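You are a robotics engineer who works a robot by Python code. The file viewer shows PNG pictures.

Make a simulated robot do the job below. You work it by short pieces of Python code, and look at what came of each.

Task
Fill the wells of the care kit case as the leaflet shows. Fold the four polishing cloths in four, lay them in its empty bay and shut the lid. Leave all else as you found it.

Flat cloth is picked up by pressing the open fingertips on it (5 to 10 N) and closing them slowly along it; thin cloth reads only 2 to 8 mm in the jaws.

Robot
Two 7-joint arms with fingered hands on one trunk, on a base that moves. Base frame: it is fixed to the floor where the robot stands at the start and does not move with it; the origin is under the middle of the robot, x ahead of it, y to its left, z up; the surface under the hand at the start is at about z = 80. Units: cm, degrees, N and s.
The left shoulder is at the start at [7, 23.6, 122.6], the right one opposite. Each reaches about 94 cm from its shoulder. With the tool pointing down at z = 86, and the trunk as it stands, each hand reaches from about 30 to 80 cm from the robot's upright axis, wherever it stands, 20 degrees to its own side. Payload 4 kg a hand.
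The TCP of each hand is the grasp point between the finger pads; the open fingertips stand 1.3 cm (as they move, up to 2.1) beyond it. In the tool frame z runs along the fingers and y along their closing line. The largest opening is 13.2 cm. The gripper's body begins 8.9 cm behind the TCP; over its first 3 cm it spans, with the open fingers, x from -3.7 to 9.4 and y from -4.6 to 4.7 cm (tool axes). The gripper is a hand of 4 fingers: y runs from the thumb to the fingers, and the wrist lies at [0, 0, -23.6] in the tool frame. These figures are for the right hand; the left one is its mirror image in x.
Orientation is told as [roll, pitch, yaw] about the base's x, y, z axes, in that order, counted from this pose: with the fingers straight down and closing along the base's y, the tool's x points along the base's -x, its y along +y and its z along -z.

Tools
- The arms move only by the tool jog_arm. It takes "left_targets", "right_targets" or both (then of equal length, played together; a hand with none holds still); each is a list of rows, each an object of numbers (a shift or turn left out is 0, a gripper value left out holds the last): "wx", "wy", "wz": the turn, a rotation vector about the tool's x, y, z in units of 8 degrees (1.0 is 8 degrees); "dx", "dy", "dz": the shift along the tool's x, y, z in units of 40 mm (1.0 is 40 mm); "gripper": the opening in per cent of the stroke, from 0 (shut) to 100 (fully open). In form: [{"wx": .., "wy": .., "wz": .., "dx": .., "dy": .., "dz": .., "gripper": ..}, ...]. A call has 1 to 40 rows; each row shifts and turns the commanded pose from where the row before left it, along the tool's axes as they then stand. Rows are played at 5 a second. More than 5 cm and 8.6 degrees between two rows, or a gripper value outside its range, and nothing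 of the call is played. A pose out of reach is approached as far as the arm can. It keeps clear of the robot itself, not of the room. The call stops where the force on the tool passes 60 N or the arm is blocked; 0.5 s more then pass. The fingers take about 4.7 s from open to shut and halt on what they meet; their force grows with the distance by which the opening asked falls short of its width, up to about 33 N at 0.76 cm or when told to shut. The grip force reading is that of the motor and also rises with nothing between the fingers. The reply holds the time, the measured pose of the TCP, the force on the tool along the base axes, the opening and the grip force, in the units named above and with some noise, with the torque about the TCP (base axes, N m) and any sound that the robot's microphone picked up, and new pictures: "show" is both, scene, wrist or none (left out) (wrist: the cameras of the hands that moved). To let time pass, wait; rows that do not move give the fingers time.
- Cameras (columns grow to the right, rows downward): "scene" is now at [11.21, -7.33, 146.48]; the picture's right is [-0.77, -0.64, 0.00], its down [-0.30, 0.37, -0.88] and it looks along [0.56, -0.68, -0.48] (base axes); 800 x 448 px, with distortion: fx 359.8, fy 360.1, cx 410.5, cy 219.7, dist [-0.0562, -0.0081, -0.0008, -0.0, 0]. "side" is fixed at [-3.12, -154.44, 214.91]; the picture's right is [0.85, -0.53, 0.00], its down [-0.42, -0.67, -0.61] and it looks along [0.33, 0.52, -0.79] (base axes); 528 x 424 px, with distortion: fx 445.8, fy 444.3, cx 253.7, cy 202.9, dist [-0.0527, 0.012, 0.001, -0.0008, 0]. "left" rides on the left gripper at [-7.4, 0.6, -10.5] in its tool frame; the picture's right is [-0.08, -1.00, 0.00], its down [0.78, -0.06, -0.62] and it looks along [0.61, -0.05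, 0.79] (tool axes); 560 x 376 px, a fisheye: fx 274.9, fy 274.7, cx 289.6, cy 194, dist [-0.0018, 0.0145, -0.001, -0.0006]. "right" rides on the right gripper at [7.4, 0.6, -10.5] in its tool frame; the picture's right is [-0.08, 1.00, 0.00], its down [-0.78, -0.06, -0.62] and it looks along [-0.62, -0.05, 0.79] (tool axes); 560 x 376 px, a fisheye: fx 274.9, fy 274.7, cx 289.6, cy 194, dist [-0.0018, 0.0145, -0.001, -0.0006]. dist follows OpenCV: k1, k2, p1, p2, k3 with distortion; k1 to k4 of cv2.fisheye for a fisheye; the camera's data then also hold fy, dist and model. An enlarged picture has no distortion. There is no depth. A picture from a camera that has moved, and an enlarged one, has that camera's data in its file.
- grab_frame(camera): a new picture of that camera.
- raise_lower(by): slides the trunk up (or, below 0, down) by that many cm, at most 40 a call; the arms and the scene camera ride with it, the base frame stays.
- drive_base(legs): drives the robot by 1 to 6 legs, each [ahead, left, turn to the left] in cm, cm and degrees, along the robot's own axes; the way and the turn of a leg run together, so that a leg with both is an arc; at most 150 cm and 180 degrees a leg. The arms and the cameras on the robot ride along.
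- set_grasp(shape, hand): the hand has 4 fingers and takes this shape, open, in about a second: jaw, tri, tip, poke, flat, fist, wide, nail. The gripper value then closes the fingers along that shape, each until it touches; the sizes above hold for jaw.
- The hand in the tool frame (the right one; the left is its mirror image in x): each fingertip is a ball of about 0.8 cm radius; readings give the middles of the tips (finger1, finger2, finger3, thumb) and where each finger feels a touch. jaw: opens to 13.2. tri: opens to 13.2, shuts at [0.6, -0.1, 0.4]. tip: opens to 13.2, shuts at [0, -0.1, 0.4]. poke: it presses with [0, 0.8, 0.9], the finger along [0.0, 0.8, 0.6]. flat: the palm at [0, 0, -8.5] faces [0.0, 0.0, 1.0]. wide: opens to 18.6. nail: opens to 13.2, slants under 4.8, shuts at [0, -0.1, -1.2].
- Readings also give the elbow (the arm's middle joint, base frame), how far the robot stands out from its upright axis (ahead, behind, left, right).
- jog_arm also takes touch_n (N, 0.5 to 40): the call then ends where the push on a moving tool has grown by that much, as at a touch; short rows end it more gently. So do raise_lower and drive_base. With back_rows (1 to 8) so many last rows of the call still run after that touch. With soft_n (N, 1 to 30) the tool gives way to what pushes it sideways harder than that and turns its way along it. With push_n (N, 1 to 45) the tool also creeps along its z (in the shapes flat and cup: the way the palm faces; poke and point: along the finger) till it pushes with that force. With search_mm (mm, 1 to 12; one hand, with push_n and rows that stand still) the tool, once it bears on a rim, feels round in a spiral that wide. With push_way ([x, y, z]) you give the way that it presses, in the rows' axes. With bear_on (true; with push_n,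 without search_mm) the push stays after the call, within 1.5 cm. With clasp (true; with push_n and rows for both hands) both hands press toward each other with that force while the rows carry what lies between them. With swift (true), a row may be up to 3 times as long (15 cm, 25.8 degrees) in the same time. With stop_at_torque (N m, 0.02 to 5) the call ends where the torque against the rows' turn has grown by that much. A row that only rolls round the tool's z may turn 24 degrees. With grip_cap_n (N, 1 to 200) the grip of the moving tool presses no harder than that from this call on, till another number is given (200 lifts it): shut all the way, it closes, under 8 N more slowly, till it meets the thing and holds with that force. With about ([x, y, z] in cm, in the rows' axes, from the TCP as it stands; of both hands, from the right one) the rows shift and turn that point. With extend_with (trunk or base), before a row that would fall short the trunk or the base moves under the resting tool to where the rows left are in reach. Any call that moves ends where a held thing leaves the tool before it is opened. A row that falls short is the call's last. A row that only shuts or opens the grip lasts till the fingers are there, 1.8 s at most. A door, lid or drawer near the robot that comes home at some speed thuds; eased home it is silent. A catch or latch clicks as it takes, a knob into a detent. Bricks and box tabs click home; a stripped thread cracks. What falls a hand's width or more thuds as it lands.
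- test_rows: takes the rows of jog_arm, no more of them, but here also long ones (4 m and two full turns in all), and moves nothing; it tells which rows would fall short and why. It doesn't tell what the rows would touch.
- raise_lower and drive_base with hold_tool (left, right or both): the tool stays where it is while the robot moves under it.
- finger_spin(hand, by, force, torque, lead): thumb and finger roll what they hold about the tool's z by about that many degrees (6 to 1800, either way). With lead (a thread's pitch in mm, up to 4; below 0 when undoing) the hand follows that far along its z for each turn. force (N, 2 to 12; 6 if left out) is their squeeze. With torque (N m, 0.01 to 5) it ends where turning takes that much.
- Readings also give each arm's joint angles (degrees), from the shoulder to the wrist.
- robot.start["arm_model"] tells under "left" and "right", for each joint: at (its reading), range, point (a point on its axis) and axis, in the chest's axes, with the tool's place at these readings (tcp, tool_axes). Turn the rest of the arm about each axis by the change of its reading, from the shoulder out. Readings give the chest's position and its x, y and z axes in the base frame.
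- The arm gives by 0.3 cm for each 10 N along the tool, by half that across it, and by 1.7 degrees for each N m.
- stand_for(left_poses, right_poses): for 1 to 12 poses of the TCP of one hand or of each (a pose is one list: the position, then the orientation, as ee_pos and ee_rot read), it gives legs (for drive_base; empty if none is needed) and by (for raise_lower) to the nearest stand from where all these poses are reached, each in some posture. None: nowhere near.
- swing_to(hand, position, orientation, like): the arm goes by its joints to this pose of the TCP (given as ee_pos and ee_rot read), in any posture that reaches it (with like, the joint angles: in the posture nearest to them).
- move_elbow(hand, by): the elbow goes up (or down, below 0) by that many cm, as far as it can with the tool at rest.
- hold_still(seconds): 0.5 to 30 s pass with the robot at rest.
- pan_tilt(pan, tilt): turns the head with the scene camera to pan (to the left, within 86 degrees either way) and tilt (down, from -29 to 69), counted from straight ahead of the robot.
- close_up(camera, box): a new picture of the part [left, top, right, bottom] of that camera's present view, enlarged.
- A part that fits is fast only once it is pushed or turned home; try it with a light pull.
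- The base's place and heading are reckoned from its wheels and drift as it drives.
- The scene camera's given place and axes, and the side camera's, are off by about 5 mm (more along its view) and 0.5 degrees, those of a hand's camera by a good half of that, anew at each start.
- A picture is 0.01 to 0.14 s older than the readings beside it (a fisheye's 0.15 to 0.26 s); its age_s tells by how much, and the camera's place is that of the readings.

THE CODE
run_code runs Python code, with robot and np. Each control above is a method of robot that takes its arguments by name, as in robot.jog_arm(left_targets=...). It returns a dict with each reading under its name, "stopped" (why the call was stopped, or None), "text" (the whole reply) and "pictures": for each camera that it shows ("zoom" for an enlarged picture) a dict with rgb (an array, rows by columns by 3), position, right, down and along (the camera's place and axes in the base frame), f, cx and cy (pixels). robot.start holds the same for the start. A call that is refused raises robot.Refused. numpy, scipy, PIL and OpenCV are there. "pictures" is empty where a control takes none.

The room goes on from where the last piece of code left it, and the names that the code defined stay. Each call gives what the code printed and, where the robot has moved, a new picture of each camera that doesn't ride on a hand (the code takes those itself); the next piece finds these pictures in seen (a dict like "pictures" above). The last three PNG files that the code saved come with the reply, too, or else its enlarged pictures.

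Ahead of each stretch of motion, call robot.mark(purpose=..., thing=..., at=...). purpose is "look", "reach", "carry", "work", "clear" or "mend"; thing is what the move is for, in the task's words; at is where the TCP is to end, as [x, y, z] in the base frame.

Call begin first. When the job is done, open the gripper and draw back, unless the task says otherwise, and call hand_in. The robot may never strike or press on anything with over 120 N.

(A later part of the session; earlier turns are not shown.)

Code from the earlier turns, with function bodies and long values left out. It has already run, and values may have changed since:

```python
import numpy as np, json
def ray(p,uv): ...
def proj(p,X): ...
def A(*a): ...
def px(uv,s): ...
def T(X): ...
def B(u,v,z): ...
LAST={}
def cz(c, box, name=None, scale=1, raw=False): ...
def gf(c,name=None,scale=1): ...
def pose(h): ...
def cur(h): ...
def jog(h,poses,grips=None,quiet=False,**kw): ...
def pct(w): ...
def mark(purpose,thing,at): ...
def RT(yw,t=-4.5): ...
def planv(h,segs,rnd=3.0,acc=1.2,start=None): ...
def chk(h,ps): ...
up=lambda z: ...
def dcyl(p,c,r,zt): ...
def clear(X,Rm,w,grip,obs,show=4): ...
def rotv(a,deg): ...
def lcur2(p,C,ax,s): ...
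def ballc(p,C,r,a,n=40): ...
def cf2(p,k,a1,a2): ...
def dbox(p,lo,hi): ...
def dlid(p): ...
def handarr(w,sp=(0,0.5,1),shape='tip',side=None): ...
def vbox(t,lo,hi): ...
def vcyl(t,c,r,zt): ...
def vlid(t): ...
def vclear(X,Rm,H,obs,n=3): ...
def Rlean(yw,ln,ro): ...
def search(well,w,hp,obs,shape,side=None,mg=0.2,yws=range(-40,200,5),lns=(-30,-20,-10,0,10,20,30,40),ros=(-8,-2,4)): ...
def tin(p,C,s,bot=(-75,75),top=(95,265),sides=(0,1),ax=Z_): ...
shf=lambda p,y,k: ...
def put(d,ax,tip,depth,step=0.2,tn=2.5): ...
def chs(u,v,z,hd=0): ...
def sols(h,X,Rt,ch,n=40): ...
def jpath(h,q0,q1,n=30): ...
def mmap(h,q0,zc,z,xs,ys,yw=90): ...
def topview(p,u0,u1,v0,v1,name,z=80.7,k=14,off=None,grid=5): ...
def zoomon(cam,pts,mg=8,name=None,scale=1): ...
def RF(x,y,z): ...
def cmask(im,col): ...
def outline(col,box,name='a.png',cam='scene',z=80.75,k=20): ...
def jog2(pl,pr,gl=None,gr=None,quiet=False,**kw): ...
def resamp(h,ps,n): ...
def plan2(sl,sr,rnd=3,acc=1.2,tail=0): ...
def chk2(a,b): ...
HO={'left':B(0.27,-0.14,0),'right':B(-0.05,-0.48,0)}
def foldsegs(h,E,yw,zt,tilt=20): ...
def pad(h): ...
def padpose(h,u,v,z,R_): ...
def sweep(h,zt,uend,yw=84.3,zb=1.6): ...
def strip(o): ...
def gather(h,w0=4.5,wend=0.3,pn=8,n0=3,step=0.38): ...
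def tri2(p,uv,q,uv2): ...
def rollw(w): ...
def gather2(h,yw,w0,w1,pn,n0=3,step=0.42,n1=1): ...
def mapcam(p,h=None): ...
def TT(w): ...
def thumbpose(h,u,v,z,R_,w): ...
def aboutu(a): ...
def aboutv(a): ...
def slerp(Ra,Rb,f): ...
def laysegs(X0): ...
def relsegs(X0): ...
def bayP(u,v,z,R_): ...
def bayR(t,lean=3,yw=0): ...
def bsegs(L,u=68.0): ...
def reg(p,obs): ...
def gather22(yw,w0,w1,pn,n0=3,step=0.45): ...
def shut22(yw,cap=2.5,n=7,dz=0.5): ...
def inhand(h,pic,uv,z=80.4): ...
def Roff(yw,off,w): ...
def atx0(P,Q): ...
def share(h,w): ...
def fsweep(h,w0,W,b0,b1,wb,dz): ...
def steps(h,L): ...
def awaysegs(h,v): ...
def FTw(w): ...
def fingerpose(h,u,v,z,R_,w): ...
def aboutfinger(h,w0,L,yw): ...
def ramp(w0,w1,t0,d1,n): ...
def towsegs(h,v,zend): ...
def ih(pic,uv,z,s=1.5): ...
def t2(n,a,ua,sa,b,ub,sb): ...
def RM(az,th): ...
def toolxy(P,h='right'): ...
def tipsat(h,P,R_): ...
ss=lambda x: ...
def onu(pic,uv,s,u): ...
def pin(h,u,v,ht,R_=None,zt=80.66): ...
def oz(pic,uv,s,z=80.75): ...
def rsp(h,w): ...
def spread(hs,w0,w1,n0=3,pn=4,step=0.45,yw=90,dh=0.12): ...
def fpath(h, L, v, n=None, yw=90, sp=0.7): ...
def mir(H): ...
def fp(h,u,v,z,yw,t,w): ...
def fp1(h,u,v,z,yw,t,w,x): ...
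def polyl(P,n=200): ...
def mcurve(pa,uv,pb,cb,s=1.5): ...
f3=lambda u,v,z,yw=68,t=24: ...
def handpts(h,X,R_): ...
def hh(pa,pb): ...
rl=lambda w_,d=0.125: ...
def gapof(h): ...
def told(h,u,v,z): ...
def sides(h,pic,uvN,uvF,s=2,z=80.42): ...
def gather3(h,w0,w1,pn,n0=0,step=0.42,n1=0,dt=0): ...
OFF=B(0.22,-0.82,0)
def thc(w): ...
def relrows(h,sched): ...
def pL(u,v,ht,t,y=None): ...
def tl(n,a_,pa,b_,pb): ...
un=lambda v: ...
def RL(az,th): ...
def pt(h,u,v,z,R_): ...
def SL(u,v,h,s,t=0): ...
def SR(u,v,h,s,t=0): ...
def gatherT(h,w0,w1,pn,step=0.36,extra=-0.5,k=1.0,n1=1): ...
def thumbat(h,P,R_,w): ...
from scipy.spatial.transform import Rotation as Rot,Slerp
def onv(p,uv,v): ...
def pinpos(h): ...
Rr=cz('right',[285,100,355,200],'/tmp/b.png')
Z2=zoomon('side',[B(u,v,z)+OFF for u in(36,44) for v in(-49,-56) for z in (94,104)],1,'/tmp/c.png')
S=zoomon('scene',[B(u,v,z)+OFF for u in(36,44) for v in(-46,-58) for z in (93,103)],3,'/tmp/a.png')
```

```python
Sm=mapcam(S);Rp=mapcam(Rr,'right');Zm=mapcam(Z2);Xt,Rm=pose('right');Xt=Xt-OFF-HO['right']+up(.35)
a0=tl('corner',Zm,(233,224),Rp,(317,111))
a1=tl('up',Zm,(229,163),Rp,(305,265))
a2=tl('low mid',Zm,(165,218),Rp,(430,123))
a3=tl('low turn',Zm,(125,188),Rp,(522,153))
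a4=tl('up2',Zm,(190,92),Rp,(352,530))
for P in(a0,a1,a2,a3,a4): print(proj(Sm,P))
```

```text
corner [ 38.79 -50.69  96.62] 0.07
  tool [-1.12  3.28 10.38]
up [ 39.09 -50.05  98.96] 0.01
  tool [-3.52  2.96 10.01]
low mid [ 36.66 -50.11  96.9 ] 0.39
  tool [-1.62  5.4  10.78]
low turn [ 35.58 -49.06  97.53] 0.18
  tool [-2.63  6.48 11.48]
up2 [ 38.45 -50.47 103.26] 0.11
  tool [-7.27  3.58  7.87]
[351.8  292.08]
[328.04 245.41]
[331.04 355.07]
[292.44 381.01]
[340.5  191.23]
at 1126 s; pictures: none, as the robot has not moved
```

```python
Rp_=RM(20,70);tg=tipsat('right',B(37.3,-49.8,98.2),Rp_)
mark('mend','pink cloth corner',tg)
ps=planv('right',[(tg-Rp_[:,2]*5,Rp_,2.0),(tg,Rp_,1.0)],rnd=2.5,acc=0.6)
print(len(ps),chk('right',ps),min(hh(cur('left'),b)[0] for b in ps))
r=jog('right',ps,[pct(3.8)]*len(ps),grip_cap_n=200)
Rr=cz('right',[210,100,390,280],'/tmp/b.png')
Z2=zoomon('side',[B(u,v,z)+OFF for u in(33,44) for v in(-48,-56) for z in (94,104)],1,'/tmp/c.png')
S=zoomon('scene',[B(u,v,z)+OFF for u in(33,44) for v in(-46,-58) for z in (93,103)],3,'/tmp/a.png')
```

```text
14 True 15.73
t=1129.1 stopped=None
 right T=[ 37.59 -51.41  98.02] rot=[ -0.4  -70.   110.33] F=[ 0.77  0.56 -0.1 ] w=3.78 gf=0.1 q=[  79   45 -119  107   -9   37  -42]
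 right joints allow a turn about the tool's z of: [230.0, -140.0]
at 1130 s; pictures: scene, side, b.png, c.png, a.png
```

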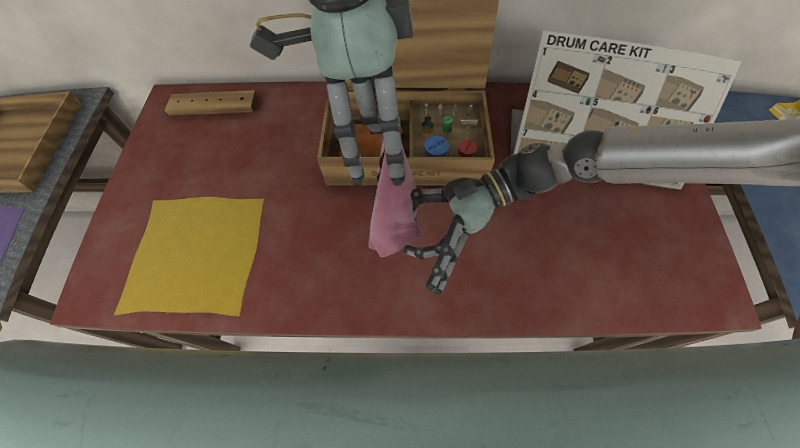

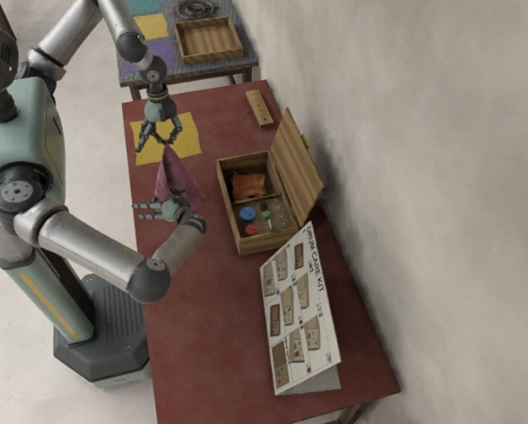

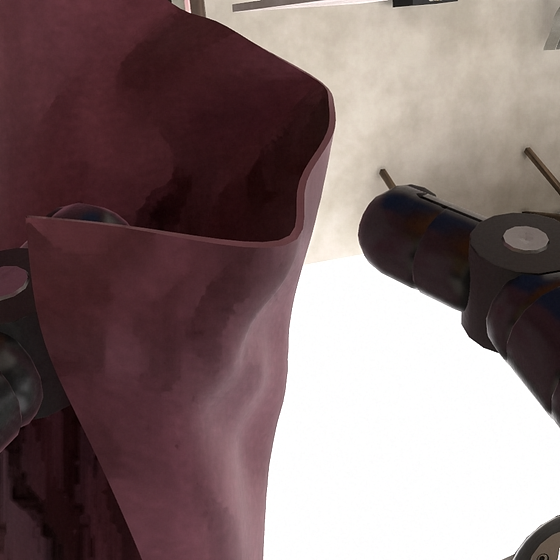

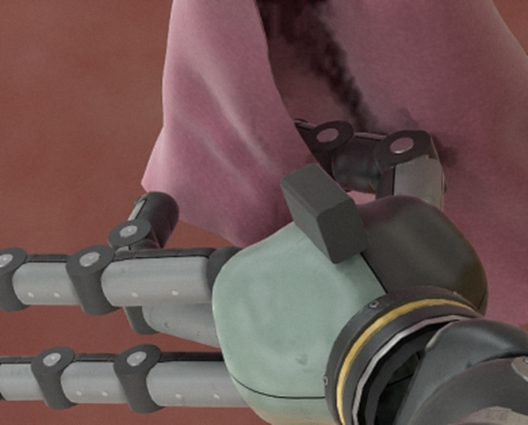

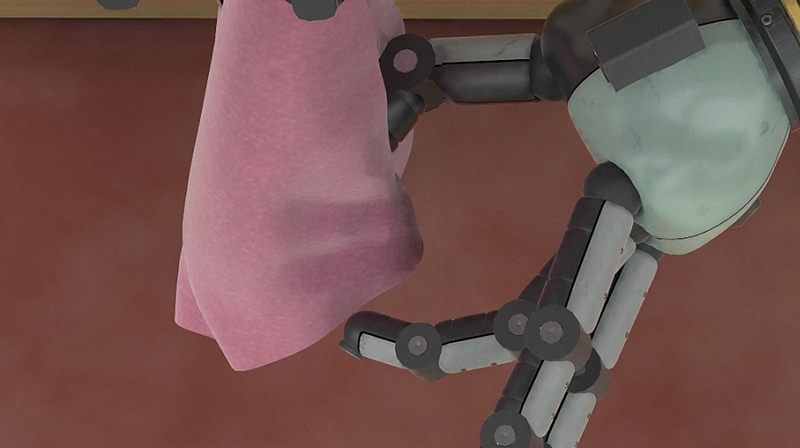

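```python
Rr=cz('right',[180,100,390,300],'/tmp/b.png')
S=zoomon('scene',[B(u,v,z)+OFF for u in(34,43) for v in(-47,-56) for z in (95,101)],2,'/tmp/a.png')
print(LAST['right_fingertips'])
```

```text
[[2.23, 10.22, -1.04], [-0.04, 2.76, 0.47], [-2.31, 10.18, -1.18], [0.01, -2.86, 0.39]]
at 1132 s; pictures: b.png, a.png
```

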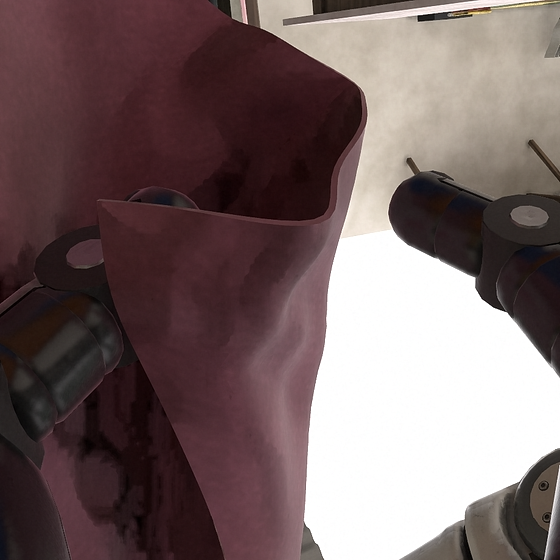

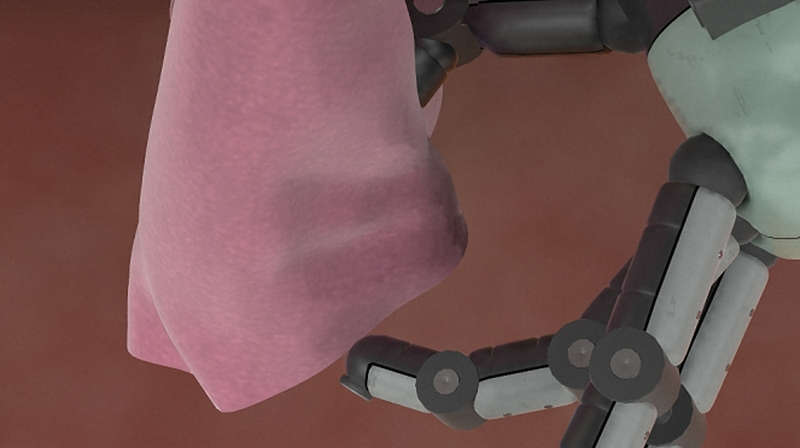

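```python
Sm=mapcam(S);Rp=mapcam(Rr,'right');Xt,Rm=pose('right');Xt=Xt-OFF-HO['right']+up(.35)
a3=tl('turn',Sm,(464,258),Rp,(326,218))
a4=tl('turn2',Sm,(385,320),Rp,(340,165))
a5=tl('turn3',Sm,(225,411),Rp,(364,98))
d=np.atleast_2d(ray(Rp,px((99,200),1)))[0]
for t_ in np.arange(8,13,0.5):
    P=Rp['position']+d/np.linalg.norm(d)*t_;print(t_,T(P),(Rm.T@(P-Xt)).round(2),proj(Sm,P).round(),round(np.linalg.norm(P-pinpos('left')),2))
```

```text
turn [ 37.92 -53.19  97.29] 0.12
  tool [ 2.06  0.58 -2.51]
turn2 [ 36.42 -51.16  96.76] 0.29
  tool [ 1.73  1.29 -0.06]
turn3 [ 34.23 -47.09  96.04] 0.1
  tool [0.84 1.97 4.48]
8.0 [ 41.06 -54.48  96.24] [ 3.84 -1.93 -4.29] [510. 169.] 24.65
8.5 [ 41.06 -53.98  96.33] [ 3.59 -2.09 -3.89] [492. 167.] 24.43
9.0 [ 41.05 -53.49  96.42] [ 3.35 -2.25 -3.48] [473. 166.] 24.23
9.5 [ 41.04 -53.    96.52] [ 3.1  -2.41 -3.08] [455. 165.] 24.03
10.0 [ 41.03 -52.51  96.61] [ 2.85 -2.57 -2.67] [437. 164.] 23.84
10.5 [ 41.02 -52.02  96.7 ] [ 2.61 -2.73 -2.27] [418. 162.] 23.66
11.0 [ 41.01 -51.53  96.8 ] [ 2.36 -2.89 -1.86] [400. 161.] 23.49
11.5 [ 41.   -51.04  96.89] [ 2.11 -3.05 -1.46] [381. 160.] 23.33
12.0 [ 40.99 -50.55  96.98] [ 1.87 -3.21 -1.05] [362. 158.] 23.18
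12.5 [ 40.98 -50.06  97.08] [ 1.62 -3.37 -0.65] [344. 157.] 23.04
at 1132 s; pictures: none, as the robot has not moved
```

```python
X0,R_=cur('right')
W=[3.3,2.8,2.3,1.8,1.3,0.95,0.95];F_=[0.02,0.1,0.3,0.55,0.8,0.95,1.0]
ps=[(X0+R_@A(0.1,0.4,-1.9)*f,R_) for f in F_]
r=jog('right',ps,[pct(w) for w in W])
Rr=cz('right',[180,100,390,300],'/tmp/b.png')
S=zoomon('scene',[B(u,v,z)+OFF for u in(34,43) for v in(-47,-56) for z in (95,101)],2,'/tmp/a.png')
Z2=zoomon('side',[B(u,v,z)+OFF for u in(33,44) for v in(-48,-56) for z in (94,104)],1,'/tmp/c.png')
```

```text
t=1133.6 stopped=None
 right T=[ 37.82 -53.26  98.56] rot=[ -0.4  -70.   110.33] F=[ 0.67  0.53 -0.3 ] w=0.96 gf=0.0 q=[  81   48 -120  107  -10   39  -43]
 right joints allow a turn about the tool's z of: [230.0, -140.0]
at 1135 s; pictures: scene, side, b.png, a.png, c.png
```

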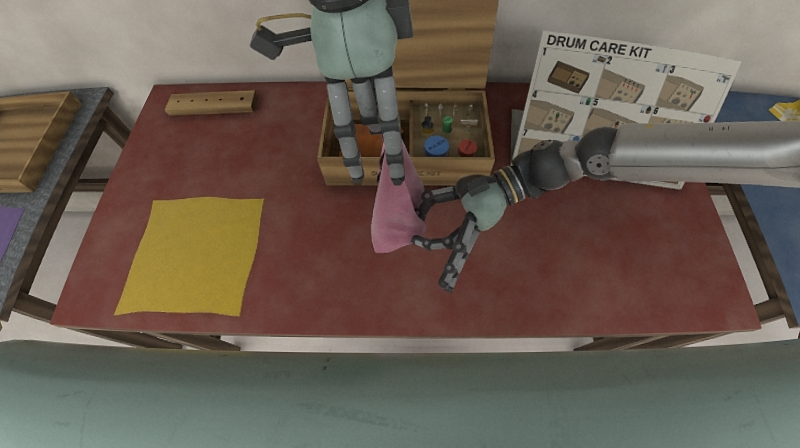

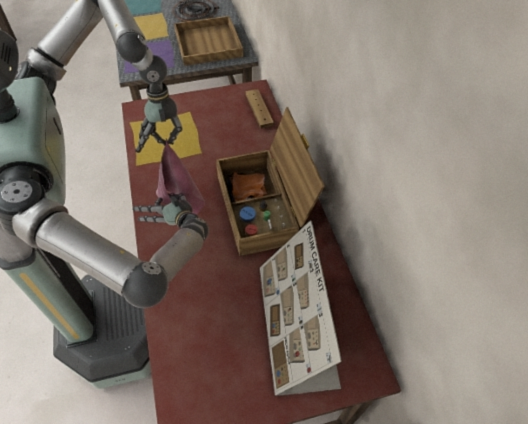

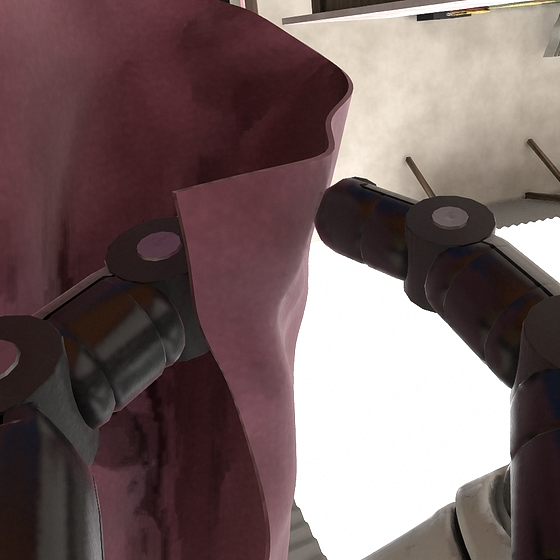

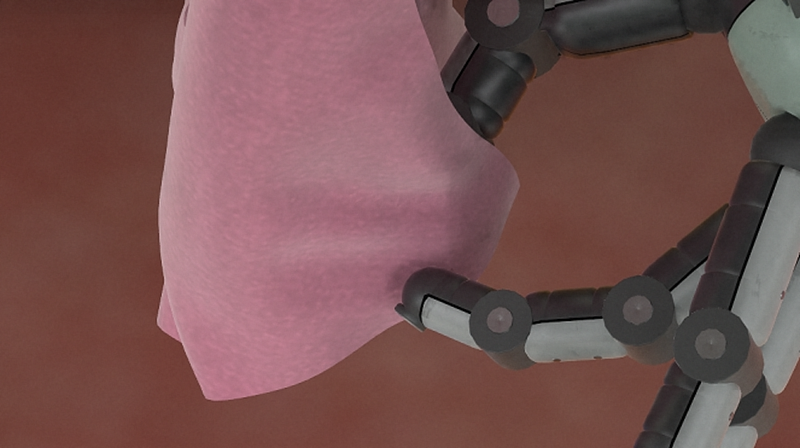

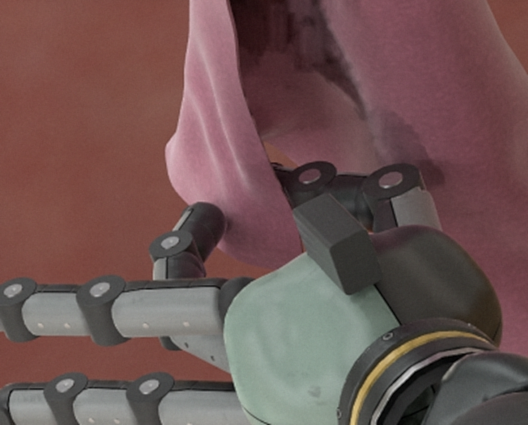

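```python
Sm=mapcam(S);Rp=mapcam(Rr,'right');Xt,Rm=pose('right');Xt=Xt-OFF-HO['right']+up(.35)
a0=tl('corner',Sm,(519,185),Rp,(174,191))
a1=tl('up',Sm,(496,148),Rp,(196,315))
a1=tl('up2',Sm,(447,95),Rp,(240,410))
a1=tl('low',Sm,(482,280),Rp,(328,152))
print(LAST['right_fingertips'])
```

```text
corner [ 40.13 -54.64  97.08] 0.09
  tool [ 2.88 -1.41 -2.54]
up [ 40.01 -53.95  99.34] 0.04
  tool [ 0.52 -1.54 -2.66]
up2 [ 39.8  -52.65 102.42] 0.64
  tool [-2.82 -1.79 -2.5 ]
low [ 37.41 -53.62  97.04] 0.02
  tool [ 2.26  0.8  -0.75]
[[2.35, 10.01, -1.0], [0.07, 1.21, 0.52], [-2.32, 9.9, -0.9], [0.06, -1.45, 0.25]]
at 1135 s; pictures: none, as the robot has not moved
```

```python
X0,R_=cur('right')
ps=[(X0+R_@A(0.6,0.0,-2.2)*f,R_) for f in(0.1,0.35,0.65,0.9,1.0)]
r=jog('right',ps)
Rr=cz('right',[180,100,390,300],'/tmp/b.png')
S=zoomon('scene',[B(u,v,z)+OFF for u in(34,43) for v in(-49,-58) for z in (95,101)],2,'/tmp/a.png')
```

```text
t=1137.2 stopped=None
 right T=[ 38.62 -55.4   98.77] rot=[ -0.4  -70.   110.33] F=[ 0.65  0.94 -0.1 ] w=1.02 gf=0.1 q=[  82   50 -120  106  -12   42  -44]
 right joints allow a turn about the tool's z of: [230.0, -140.0]
at 1138 s; pictures: scene, side, b.png, a.png
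```

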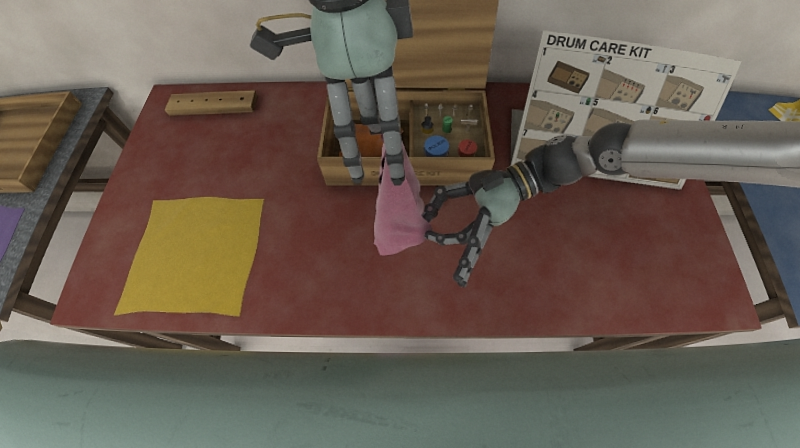

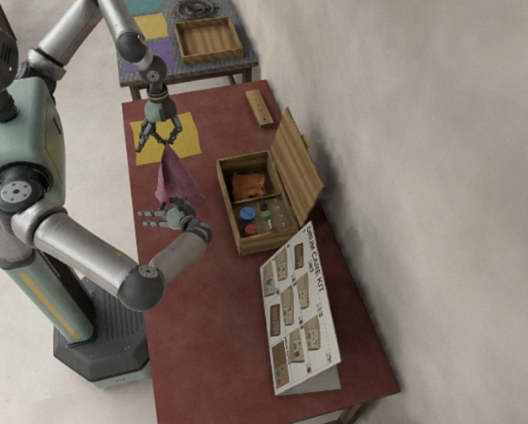

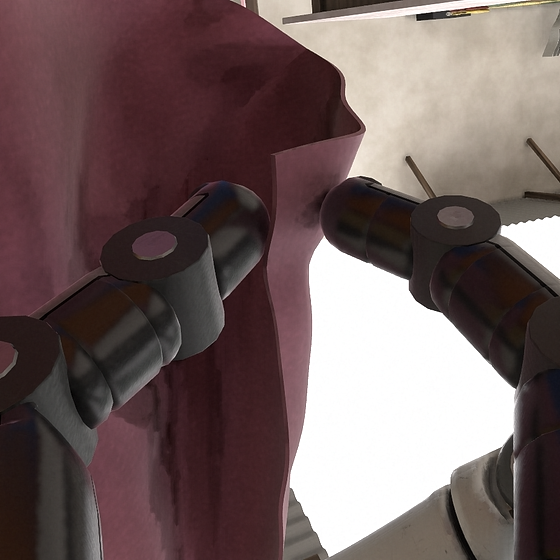

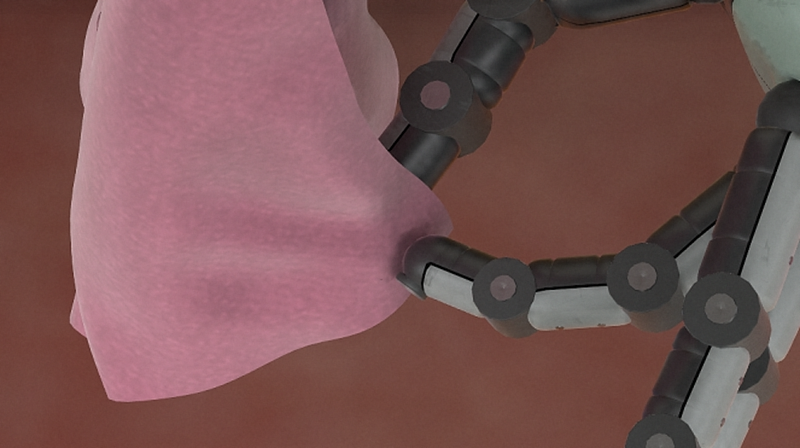

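```python
Sm=mapcam(S);Rp=mapcam(Rr,'right');Xt,Rm=pose('right');Xt=Xt-OFF-HO['right']+up(.35)
a0=tl('corner',Sm,(451,229),Rp,(273,153))
a1=tl('up',Sm,(444,204),Rp,(268,268))
dep=0.55-(Rm.T@(a1-Xt))[2];print(dep)
X0,R_=cur('right');adv=max(0,1.35-dep)
r=jog('right',[(X0+R_@A(0,0,adv),R_)]*3,[None,0,0] if adv>0.15 else [0,0,0],grip_cap_n=8.5)
print(gapof('right'),gapof('left'))
Rr=cz('right',[180,100,390,300],'/tmp/b.png')
S=zoomon('scene',[B(u,v,z)+OFF for u in(34,43) for v in(-49,-58) for z in (95,101)],2,'/tmp/a.png')
```

```text
corner [ 38.82 -55.05  97.17] 0.13
  tool [ 2.18 -0.01 -0.29]
up [ 38.54 -54.77  99.13] 0.69
  tool [ 0.21  0.14 -0.62]
1.1658303679290372
t=1141.8 stopped=None
 right T=[ 38.51 -55.23  98.72] rot=[ -0.4  -70.   110.43] F=[ 0.77  0.56 -0.2 ] w=0.0 gf=3.1 q=[  82   49 -120  106  -12   42  -44]
 right joints allow a turn about the tool's z of: [230.0, -140.0]
-0.13 0.19
at 1142 s; pictures: scene, side, b.png, a.png
```

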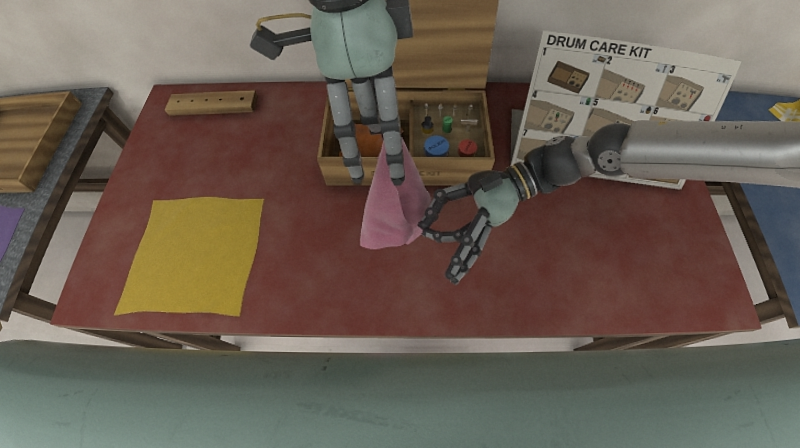

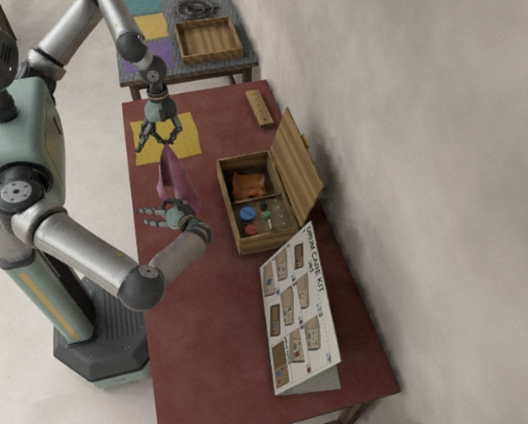

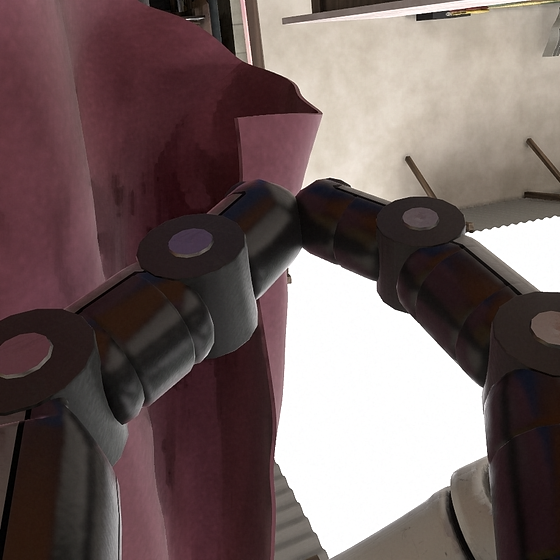

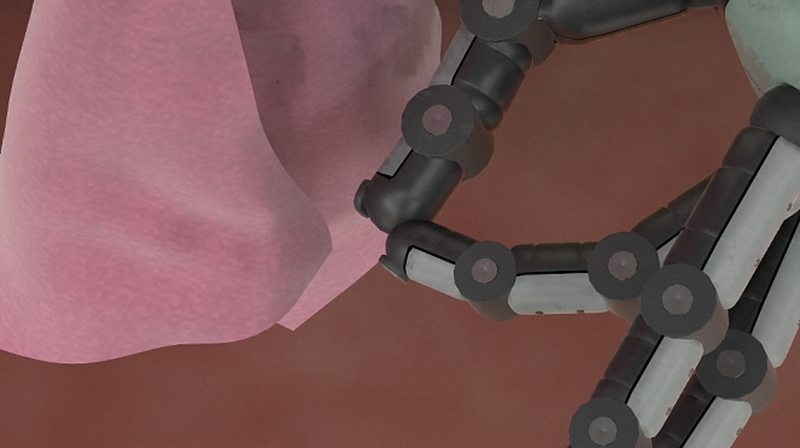

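```python
Rr=cz('right',[220,100,340,260],'/tmp/b.png')
S=zoomon('scene',[B(u,v,z)+OFF for u in(34,43) for v in(-46,-56) for z in (95,101)],2,'/tmp/a.png')
Z2=zoomon('side',[B(u,v,z)+OFF for u in(33,44) for v in(-48,-56) for z in (94,104)],1,'/tmp/c.png')
```

```text
at 1143 s; pictures: b.png, a.png, c.png
```

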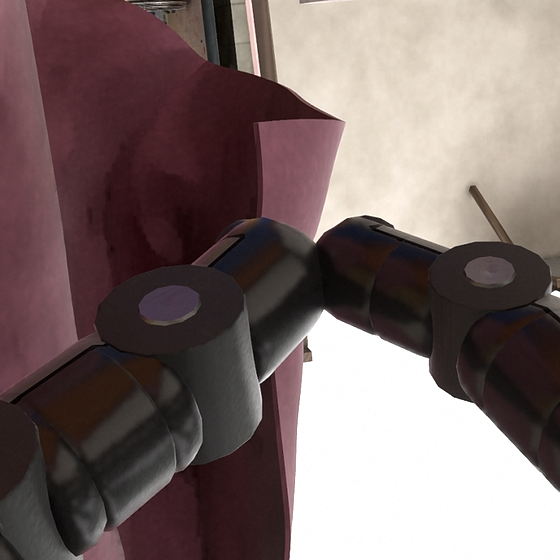

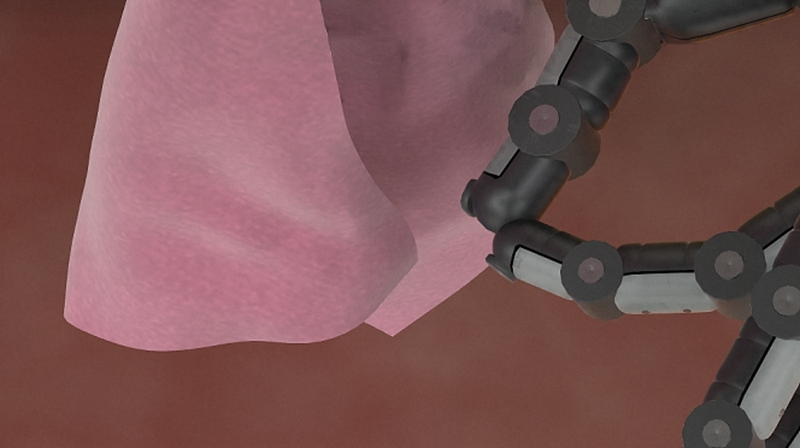

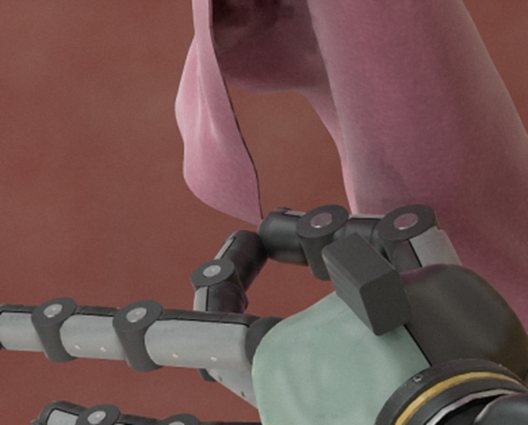

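```python
Sm=mapcam(S);Rp=mapcam(Rr,'right');Zm=mapcam(Z2);Xt,Rm=pose('right');Xt=Xt-OFF-HO['right']+up(.35)
a0=tl('corner',Sm,(417,258),Rp,(256,121))
a0b=tl('corner side',Zm,(262,226),Rp,(256,121))
a1=tl('up',Sm,(404,215),Rp,(260,230))
a1=tl('up side',Zm,(257,170),Rp,(260,230))
a2=tl('low',Sm,(364,322),Rp,(344,121))
a2=tl('low side',Zm,(190,190),Rp,(344,121))
```

```text
corner [ 38.22 -51.41  96.68] 0.04
  tool [ 1.43 -0.75  3.08]
corner side [ 38.14 -50.65  96.77] 0.09
  tool [ 1.09 -0.94  3.74]
up [ 38.48 -51.08  98.64] 0.21
  tool [-0.49 -1.11  2.62]
up side [ 38.4  -49.78  98.86] 0.43
  tool [-1.13 -1.48  3.71]
low [ 36.26 -50.05  97.  ] 0.03
  tool [0.46 0.63 4.8 ]
low side [ 35.85 -48.66  97.14] 0.12
  tool [-0.17  0.53  6.11]
at 1143 s; pictures: none, as the robot has not moved
```

```python
Rp_=RM(9,70);tg=tipsat('right',B(37.0,-49.7,98.3),Rp_)+up(0.1)
X0,R_=cur('right');sl=Slerp([0,1],Rot.from_matrix([R_,Rp_]));pre=tg-Rp_[:,2]*3.6
ps=[(X0+(pre-X0)*f,sl(f).as_matrix()) for f in(0.1,0.3,0.55,0.8,1.0)]+[(pre+(tg-pre)*f,Rp_) for f in(0.2,0.45,0.7,0.9,1.0)]
g=[pct(w) for w in(0.7,1.4,2.1,2.8,3.3)]+[pct(3.3)]*4+[pct(2.9)]
ps+=[ps[-1]]*2;g+=[0,0]
r=jog('right',ps,g,grip_cap_n=8.5)
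print(gapof('right'),gapof('left'))
Rr=cz('right',[180,100,390,300],'/tmp/b.png')
S=zoomon('scene',[B(u,v,z)+OFF for u in(34,43) for v in(-46,-56) for z in (95,101)],2,'/tmp/a.png')
```

```text
t=1147.5 stopped=None
 right T=[ 37.27 -51.29  98.23] rot=[ -0.7  -69.9   99.53] F=[ 0.67  0.53 -0.2 ] w=0.0 gf=8.4 q=[  76   51 -119  115   -4   25  -40]
 right joints allow a turn about the tool's z of: [220.0, -140.0]
0.16 0.19
at 1148 s; pictures: scene, side, b.png, a.png
```

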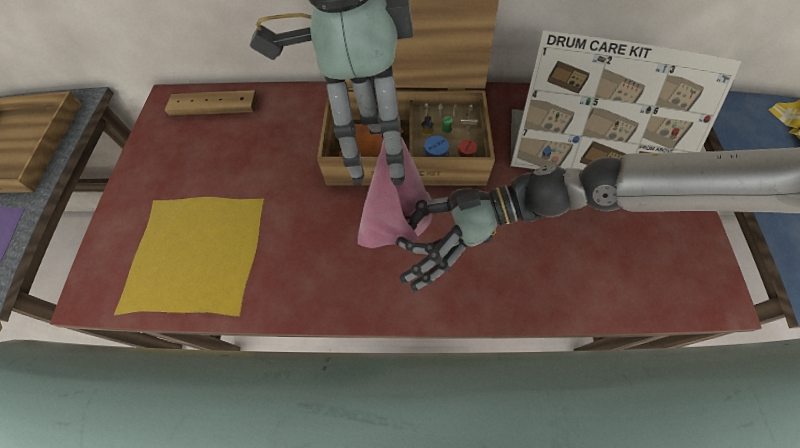

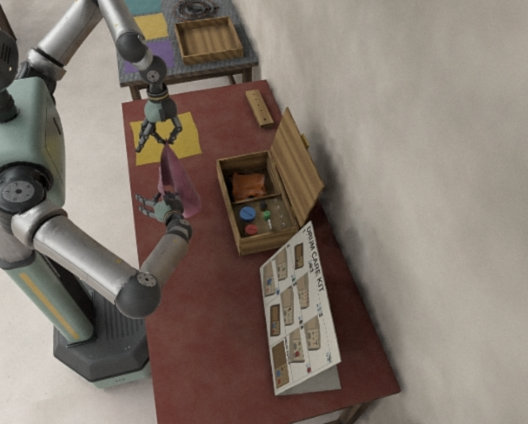

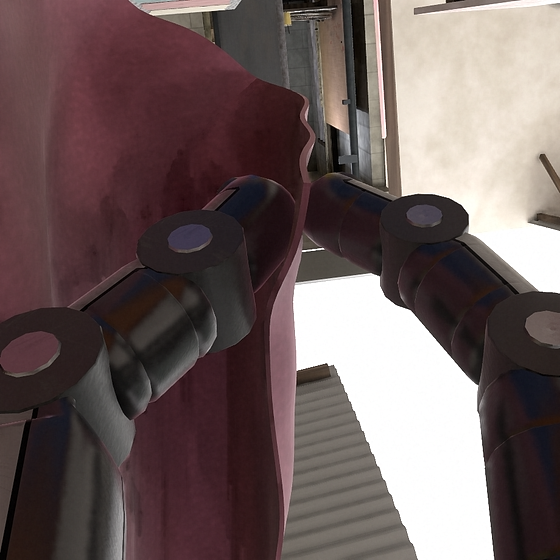

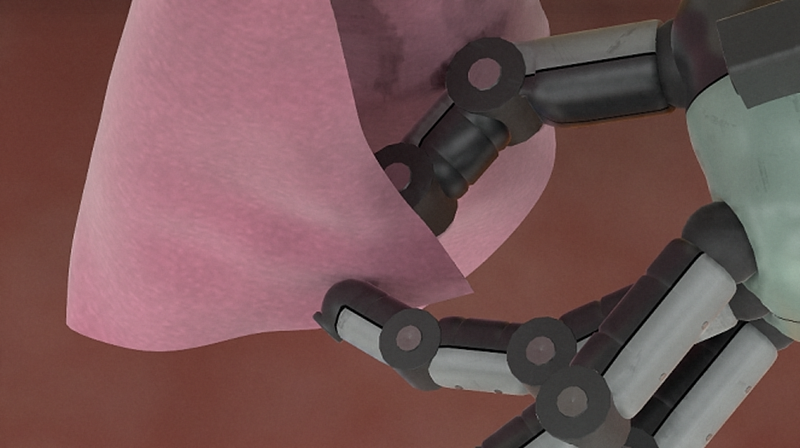

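```python
Sm=mapcam(S);Rp=mapcam(Rr,'right');Xt,Rm=pose('right');Xt=Xt-OFF-HO['right']+up(.35)
a0=tl('corner',Sm,(472,293),Rp,(305,183))
a1=tl('up',Sm,(400,195),Rp,(272,325))
def swing2(PL1,PR1,RL1,RR1,n,lift=0):
    PL,PR=pinpos('left'),pinpos('right');mid0=(PL+PR)/2;d0=un(PR-PL);h0=np.linalg.norm(PR-PL)/2
    mid1=(PL1+PR1)/2;d1=un(PR1-PL1);h1=np.linalg.norm(PR1-PL1)/2;pl=[];pr=[]
    slL=Slerp([0,1],Rot.from_matrix([cur('left')[1],RL1]));slR=Slerp([0,1],Rot.from_matrix([cur('right')[1],RR1]));om=np.arccos(d0@d1)
    for i in range(1,n+1):
        s=i/n;s=s*s*(3-2*s);d=(np.sin((1-s)*om)*d0+np.sin(s*om)*d1)/np.sin(om);m=mid0+(mid1-mid0)*s+up(lift*np.sin(np.pi*s));hl=h0+(h1-h0)*s-0.3*np.sin(np.pi*s)
        pl.append(pt('left',*T(m-d*hl),slL(s).as_matrix()));pr.append(pt('right',*T(m+d*hl),slR(s).as_matrix()))
    return pl,pr
print(np.linalg.norm(pinpos('left')-pinpos('right')))
pl,pr=swing2(B(34,-42.9,109.5),B(34,-65.5,108.7),RL(0,3),RM(0,3),22,1.5)
print(chk('left',pl),chk('right',pr),min(hh(a,b)[0] for a,b in zip(pl,pr)))
mark('mend','pink cloth',pl[-1][0])
r=jog2(pl,pr,[None]*22,[None]*22);print(gapof('left'),gapof('right'))
S=zoomon('scene',[B(u,v,z)+OFF for u in(29,40) for v in(-38,-70) for z in (82,111)],6,'/tmp/a.png')
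Lp=gf('left','/tmp/c.png',2)
Rr=gf('right','/tmp/b.png',2)
```

```text
corner [ 37.11 -52.84  96.93] 0.03
  tool [ 2.51  0.43 -2.08]
up [ 38.22 -51.02 100.27] 0.55
  tool [-1.18 -0.96 -1.7 ]
22.26586996639033
True True 15.47
t=1155.8 stopped=None
 left T=[ 34.56 -43.7  109.37] rot=[ 0.1   2.9  90.13] F=[-0.66  0.1   0.3 ] w=0.0 gf=8.8 q=[ 119   30 -105  137  -68   16   18]
 right T=[ 34.13 -66.73 108.86] rot=[-0.2  -3.2  90.03] F=[ 0.04  0.54 -0.1 ] w=0.0 gf=8.8 q=[ 124   39 -112  142  -66   15   12]
 left joints allow a turn about the tool's z of: [190.0, -150.0]
 right joints allow a turn about the tool's z of: [160.0, -180.0]
0.19 0.21
at 1157 s; pictures: scene, side, a.png, c.png, b.png
```

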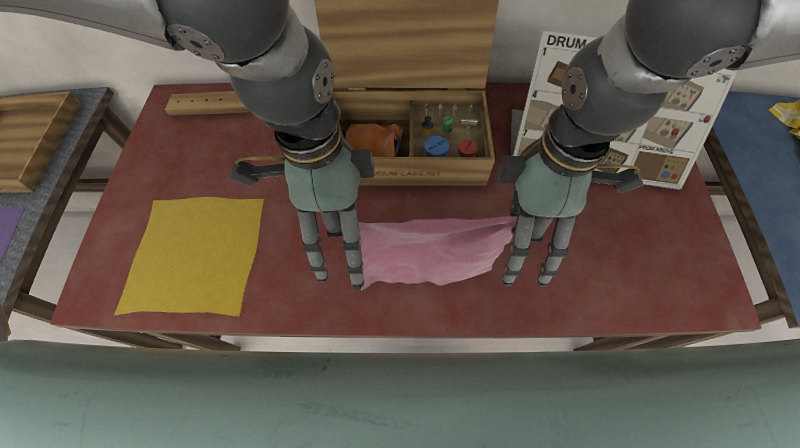

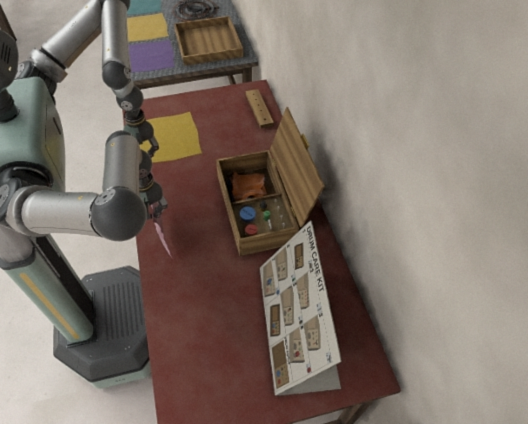

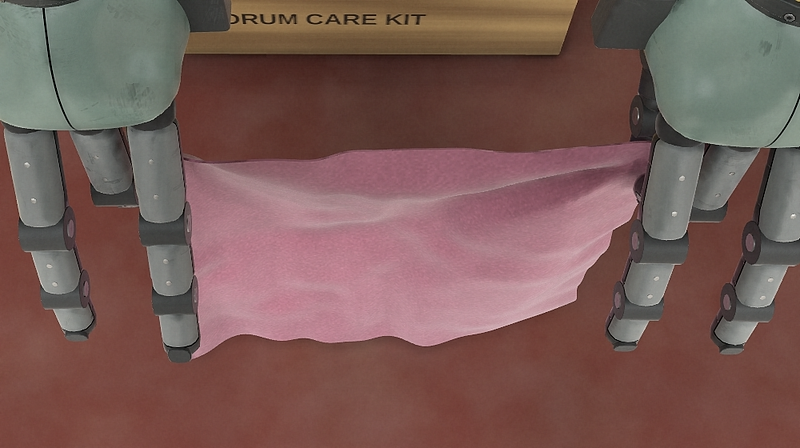

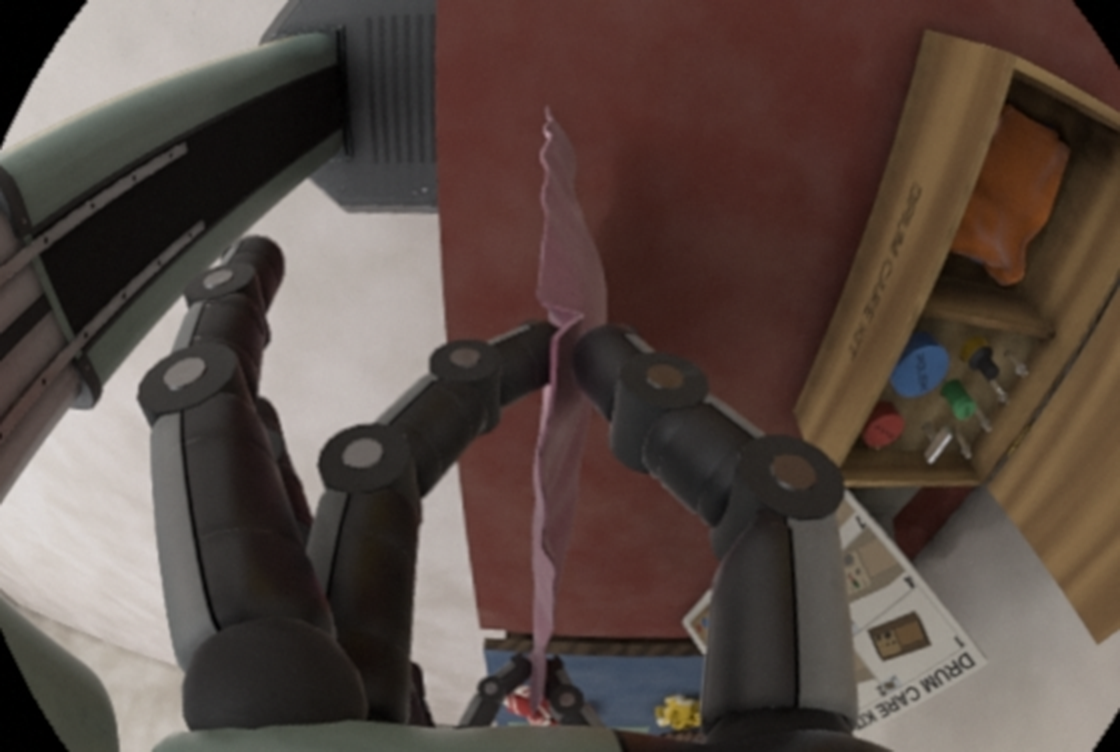

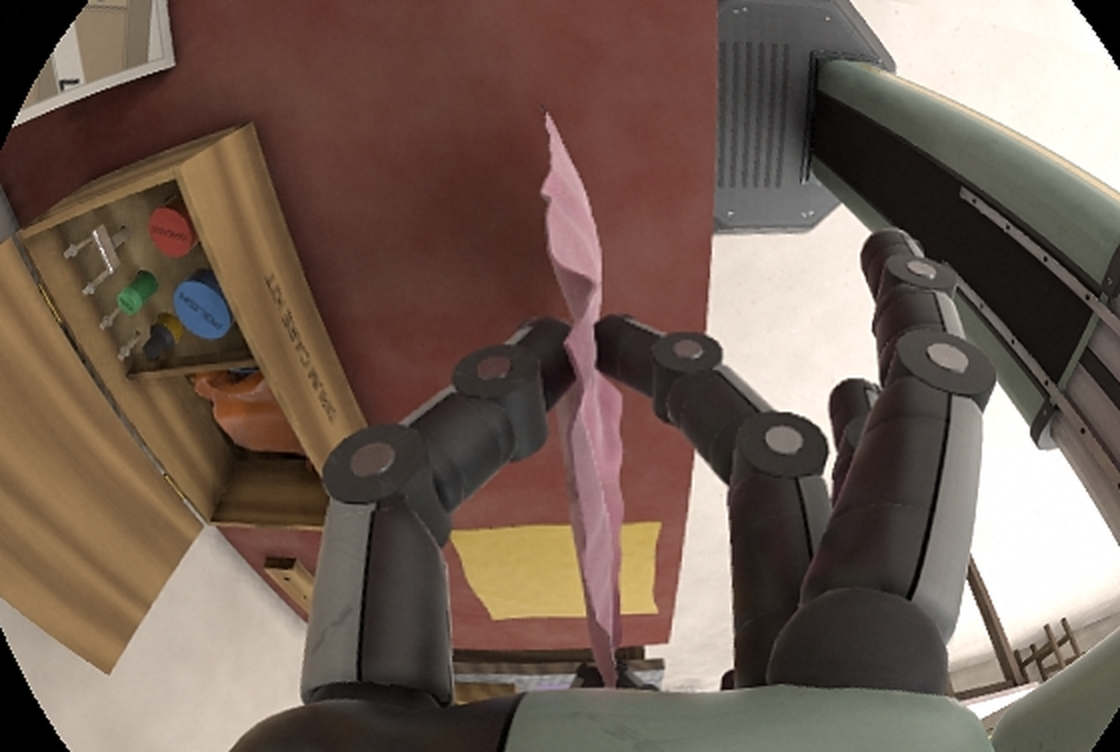

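```python
S=zoomon('scene',[B(u,v,z)+OFF for u in(29,40) for v in(-38,-70) for z in (82,100)],6,'/tmp/a.png')
Lp=cz('left',[240,30,320,130],'/tmp/c.png')
Rr=cz('right',[240,30,320,130],'/tmp/b.png')
```

```text
at 1160 s; pictures: a.png, c.png, b.png
```

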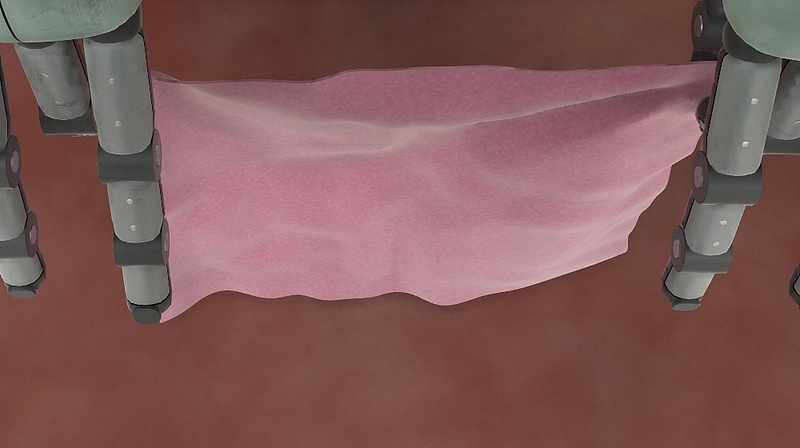

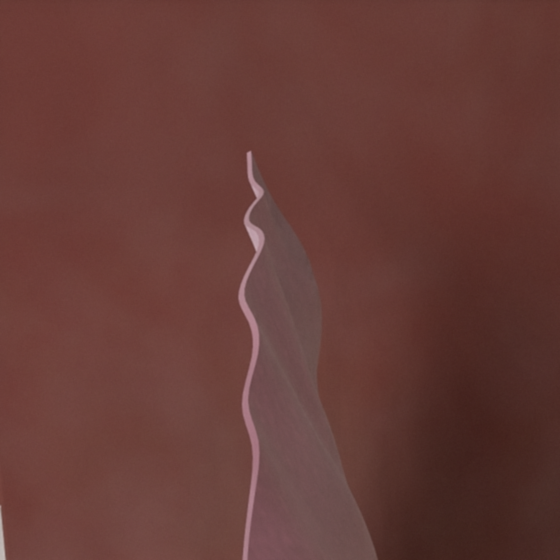

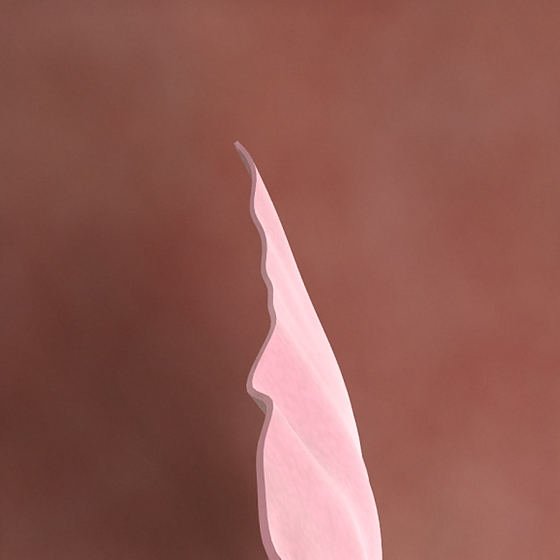

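```python
Sm=mapcam(S);Lm=mapcam(Lp,'left');Rp=mapcam(Rr,'right')
bl=t2('BL',Sm,(161,323),1,Lm,(249,151),1);br=t2('BR',Sm,(627,251),1,Rp,(236,142),1)
print(T(pinpos('left')),T(pinpos('right')),np.linalg.norm(bl-pinpos('left')),np.linalg.norm(br-pinpos('right')),np.linalg.norm(bl-br))
Z2=zoomon('side',[B(u,v,z)+OFF for u in(30,38) for v in(-42,-68) for z in (82,100)],1,'/tmp/c.png');Zm=mapcam(Z2);print(proj(Zm,br),proj(Zm,bl))
```

```text
BL [ 32.   -41.8   84.51] 0.26
BR [ 35.68 -67.26  85.53] 0.29
[ 34.  -42.9 109.5] [ 34.  -65.5 108.7] 25.09107851579064 23.297664301202257 25.745511212696545
[317.1  373.58] [234.63 136.3 ]
at 1163 s; pictures: c.png
```

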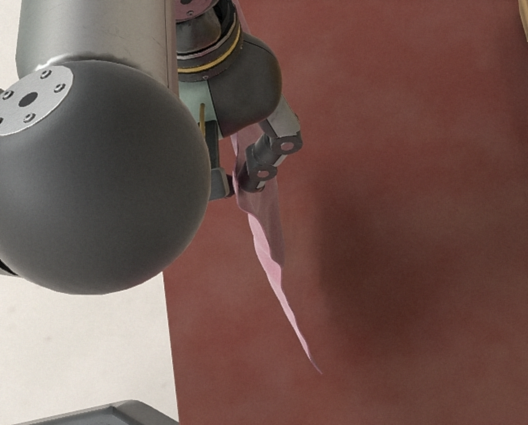

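```python
def pairsegs(L,vl=-42.9,sp=22.6):
    sl=[];sr=[]
    for u,z,du,dz,t,s in L:
        R_=RT(90,t);sl.append((*pt('left',u,vl,z,R_),s));sr.append((*pt('right',u+du,vl-sp,z+dz,R_),s))
    return sl,sr
def plan2s(L,vl=-42.9,sp=22.6,rnd=3,acc=0.5):
    # left planned by speed; right follows the same path parameter
    sl,sr=pairsegs(L,vl,sp);a=planv('left',sl,rnd,acc)
    XL=[cur('left')[0]]+[s[0] for s in sl];D=[cur('right')[0]-cur('left')[0]]+[r_[0]-l_[0] for l_,r_ in zip(sl,sr)]
    cum=np.r_[0,np.cumsum(np.linalg.norm(np.diff(XL,axis=0),axis=1))];P=np.array([XL[0]]+[p[0] for p in a]);c2=np.r_[0,np.cumsum(np.linalg.norm(np.diff(P,axis=0),axis=1))];c2=c2*cum[-1]/c2[-1]
    sR=Slerp(cum,Rot.from_matrix([cur('right')[1]]+[s[1] for s in sr]));D=np.array(D)
    b=[(p[0]+A(*[np.interp(c,cum,D[:,i]) for i in range(3)]),sR(min(c,cum[-1])).as_matrix()) for p,c in zip(a,c2[1:])]
    return a,b
pl,pr=plan2s([(36.9,106.9,-3.1,-1.7,0,0.8),(39.8,104.6,-3.0,-1.7,-2,1.0),(46,99.6,-1.6,-1.3,-6,1.3),(52.6,95.3,-0.8,-0.8,-8,1.2)])
print(len(pl),chk('left',pl),chk('right',pr),[round(np.linalg.norm(a[0]-b[0]),1) for a,b in zip(pl,pr)])
mark('work','pink cloth',pl[-1][0])
r=jog2(pl,pr,[None]*len(pl),[None]*len(pl));print(gapof('left'),gapof('right'))
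S=zoomon('scene',[B(u,v,80.7)+OFF for u in(30,58) for v in(-38,-72)],8)
topview(S,30,58,-72,-38,'/tmp/a.png',k=22)
Lp=gf('left','/tmp/c.png',2)
Rr=gf('right','/tmp/b.png',2)
```

```text
23 True True [np.float64(23.0), np.float64(23.0), np.float64(23.1), np.float64(23.1), np.float64(23.2), np.float64(23.3), np.float64(23.2), np.float64(23.2), np.float64(23.2), np.float64(23.2), np.float64(23.2), np.float64(23.1), np.float64(23.1), np.float64(23.1), np.float64(23.1), np.float64(23.0), np.float64(23.0), np.float64(23.0), np.float64(23.0), np.float64(23.0), np.float64(23.0), np.float64(23.0), np.float64(23.0)]
t=1171.1 stopped=None
 left T=[ 53.16 -43.79  95.19] rot=[ 7.9   0.1  90.03] F=[-0.94  0.33  0.7 ] w=0.0 gf=8.8 q=[ 102   13 -123   85  -63   22  -19]
 right T=[ 52.   -66.7   94.76] rot=[ 7.6  -0.1  90.03] F=[-0.12  0.38 -0.1 ] w=0.0 gf=8.2 q=[ 104   21 -126   92  -61   19  -21]
 left joints allow a turn about the tool's z of: [160.0, -200.0]
 right joints allow a turn about the tool's z of: [200.0, -160.0]
0.19 0.1
at 1172 s; pictures: scene, side, a.png, c.png, b.png
```

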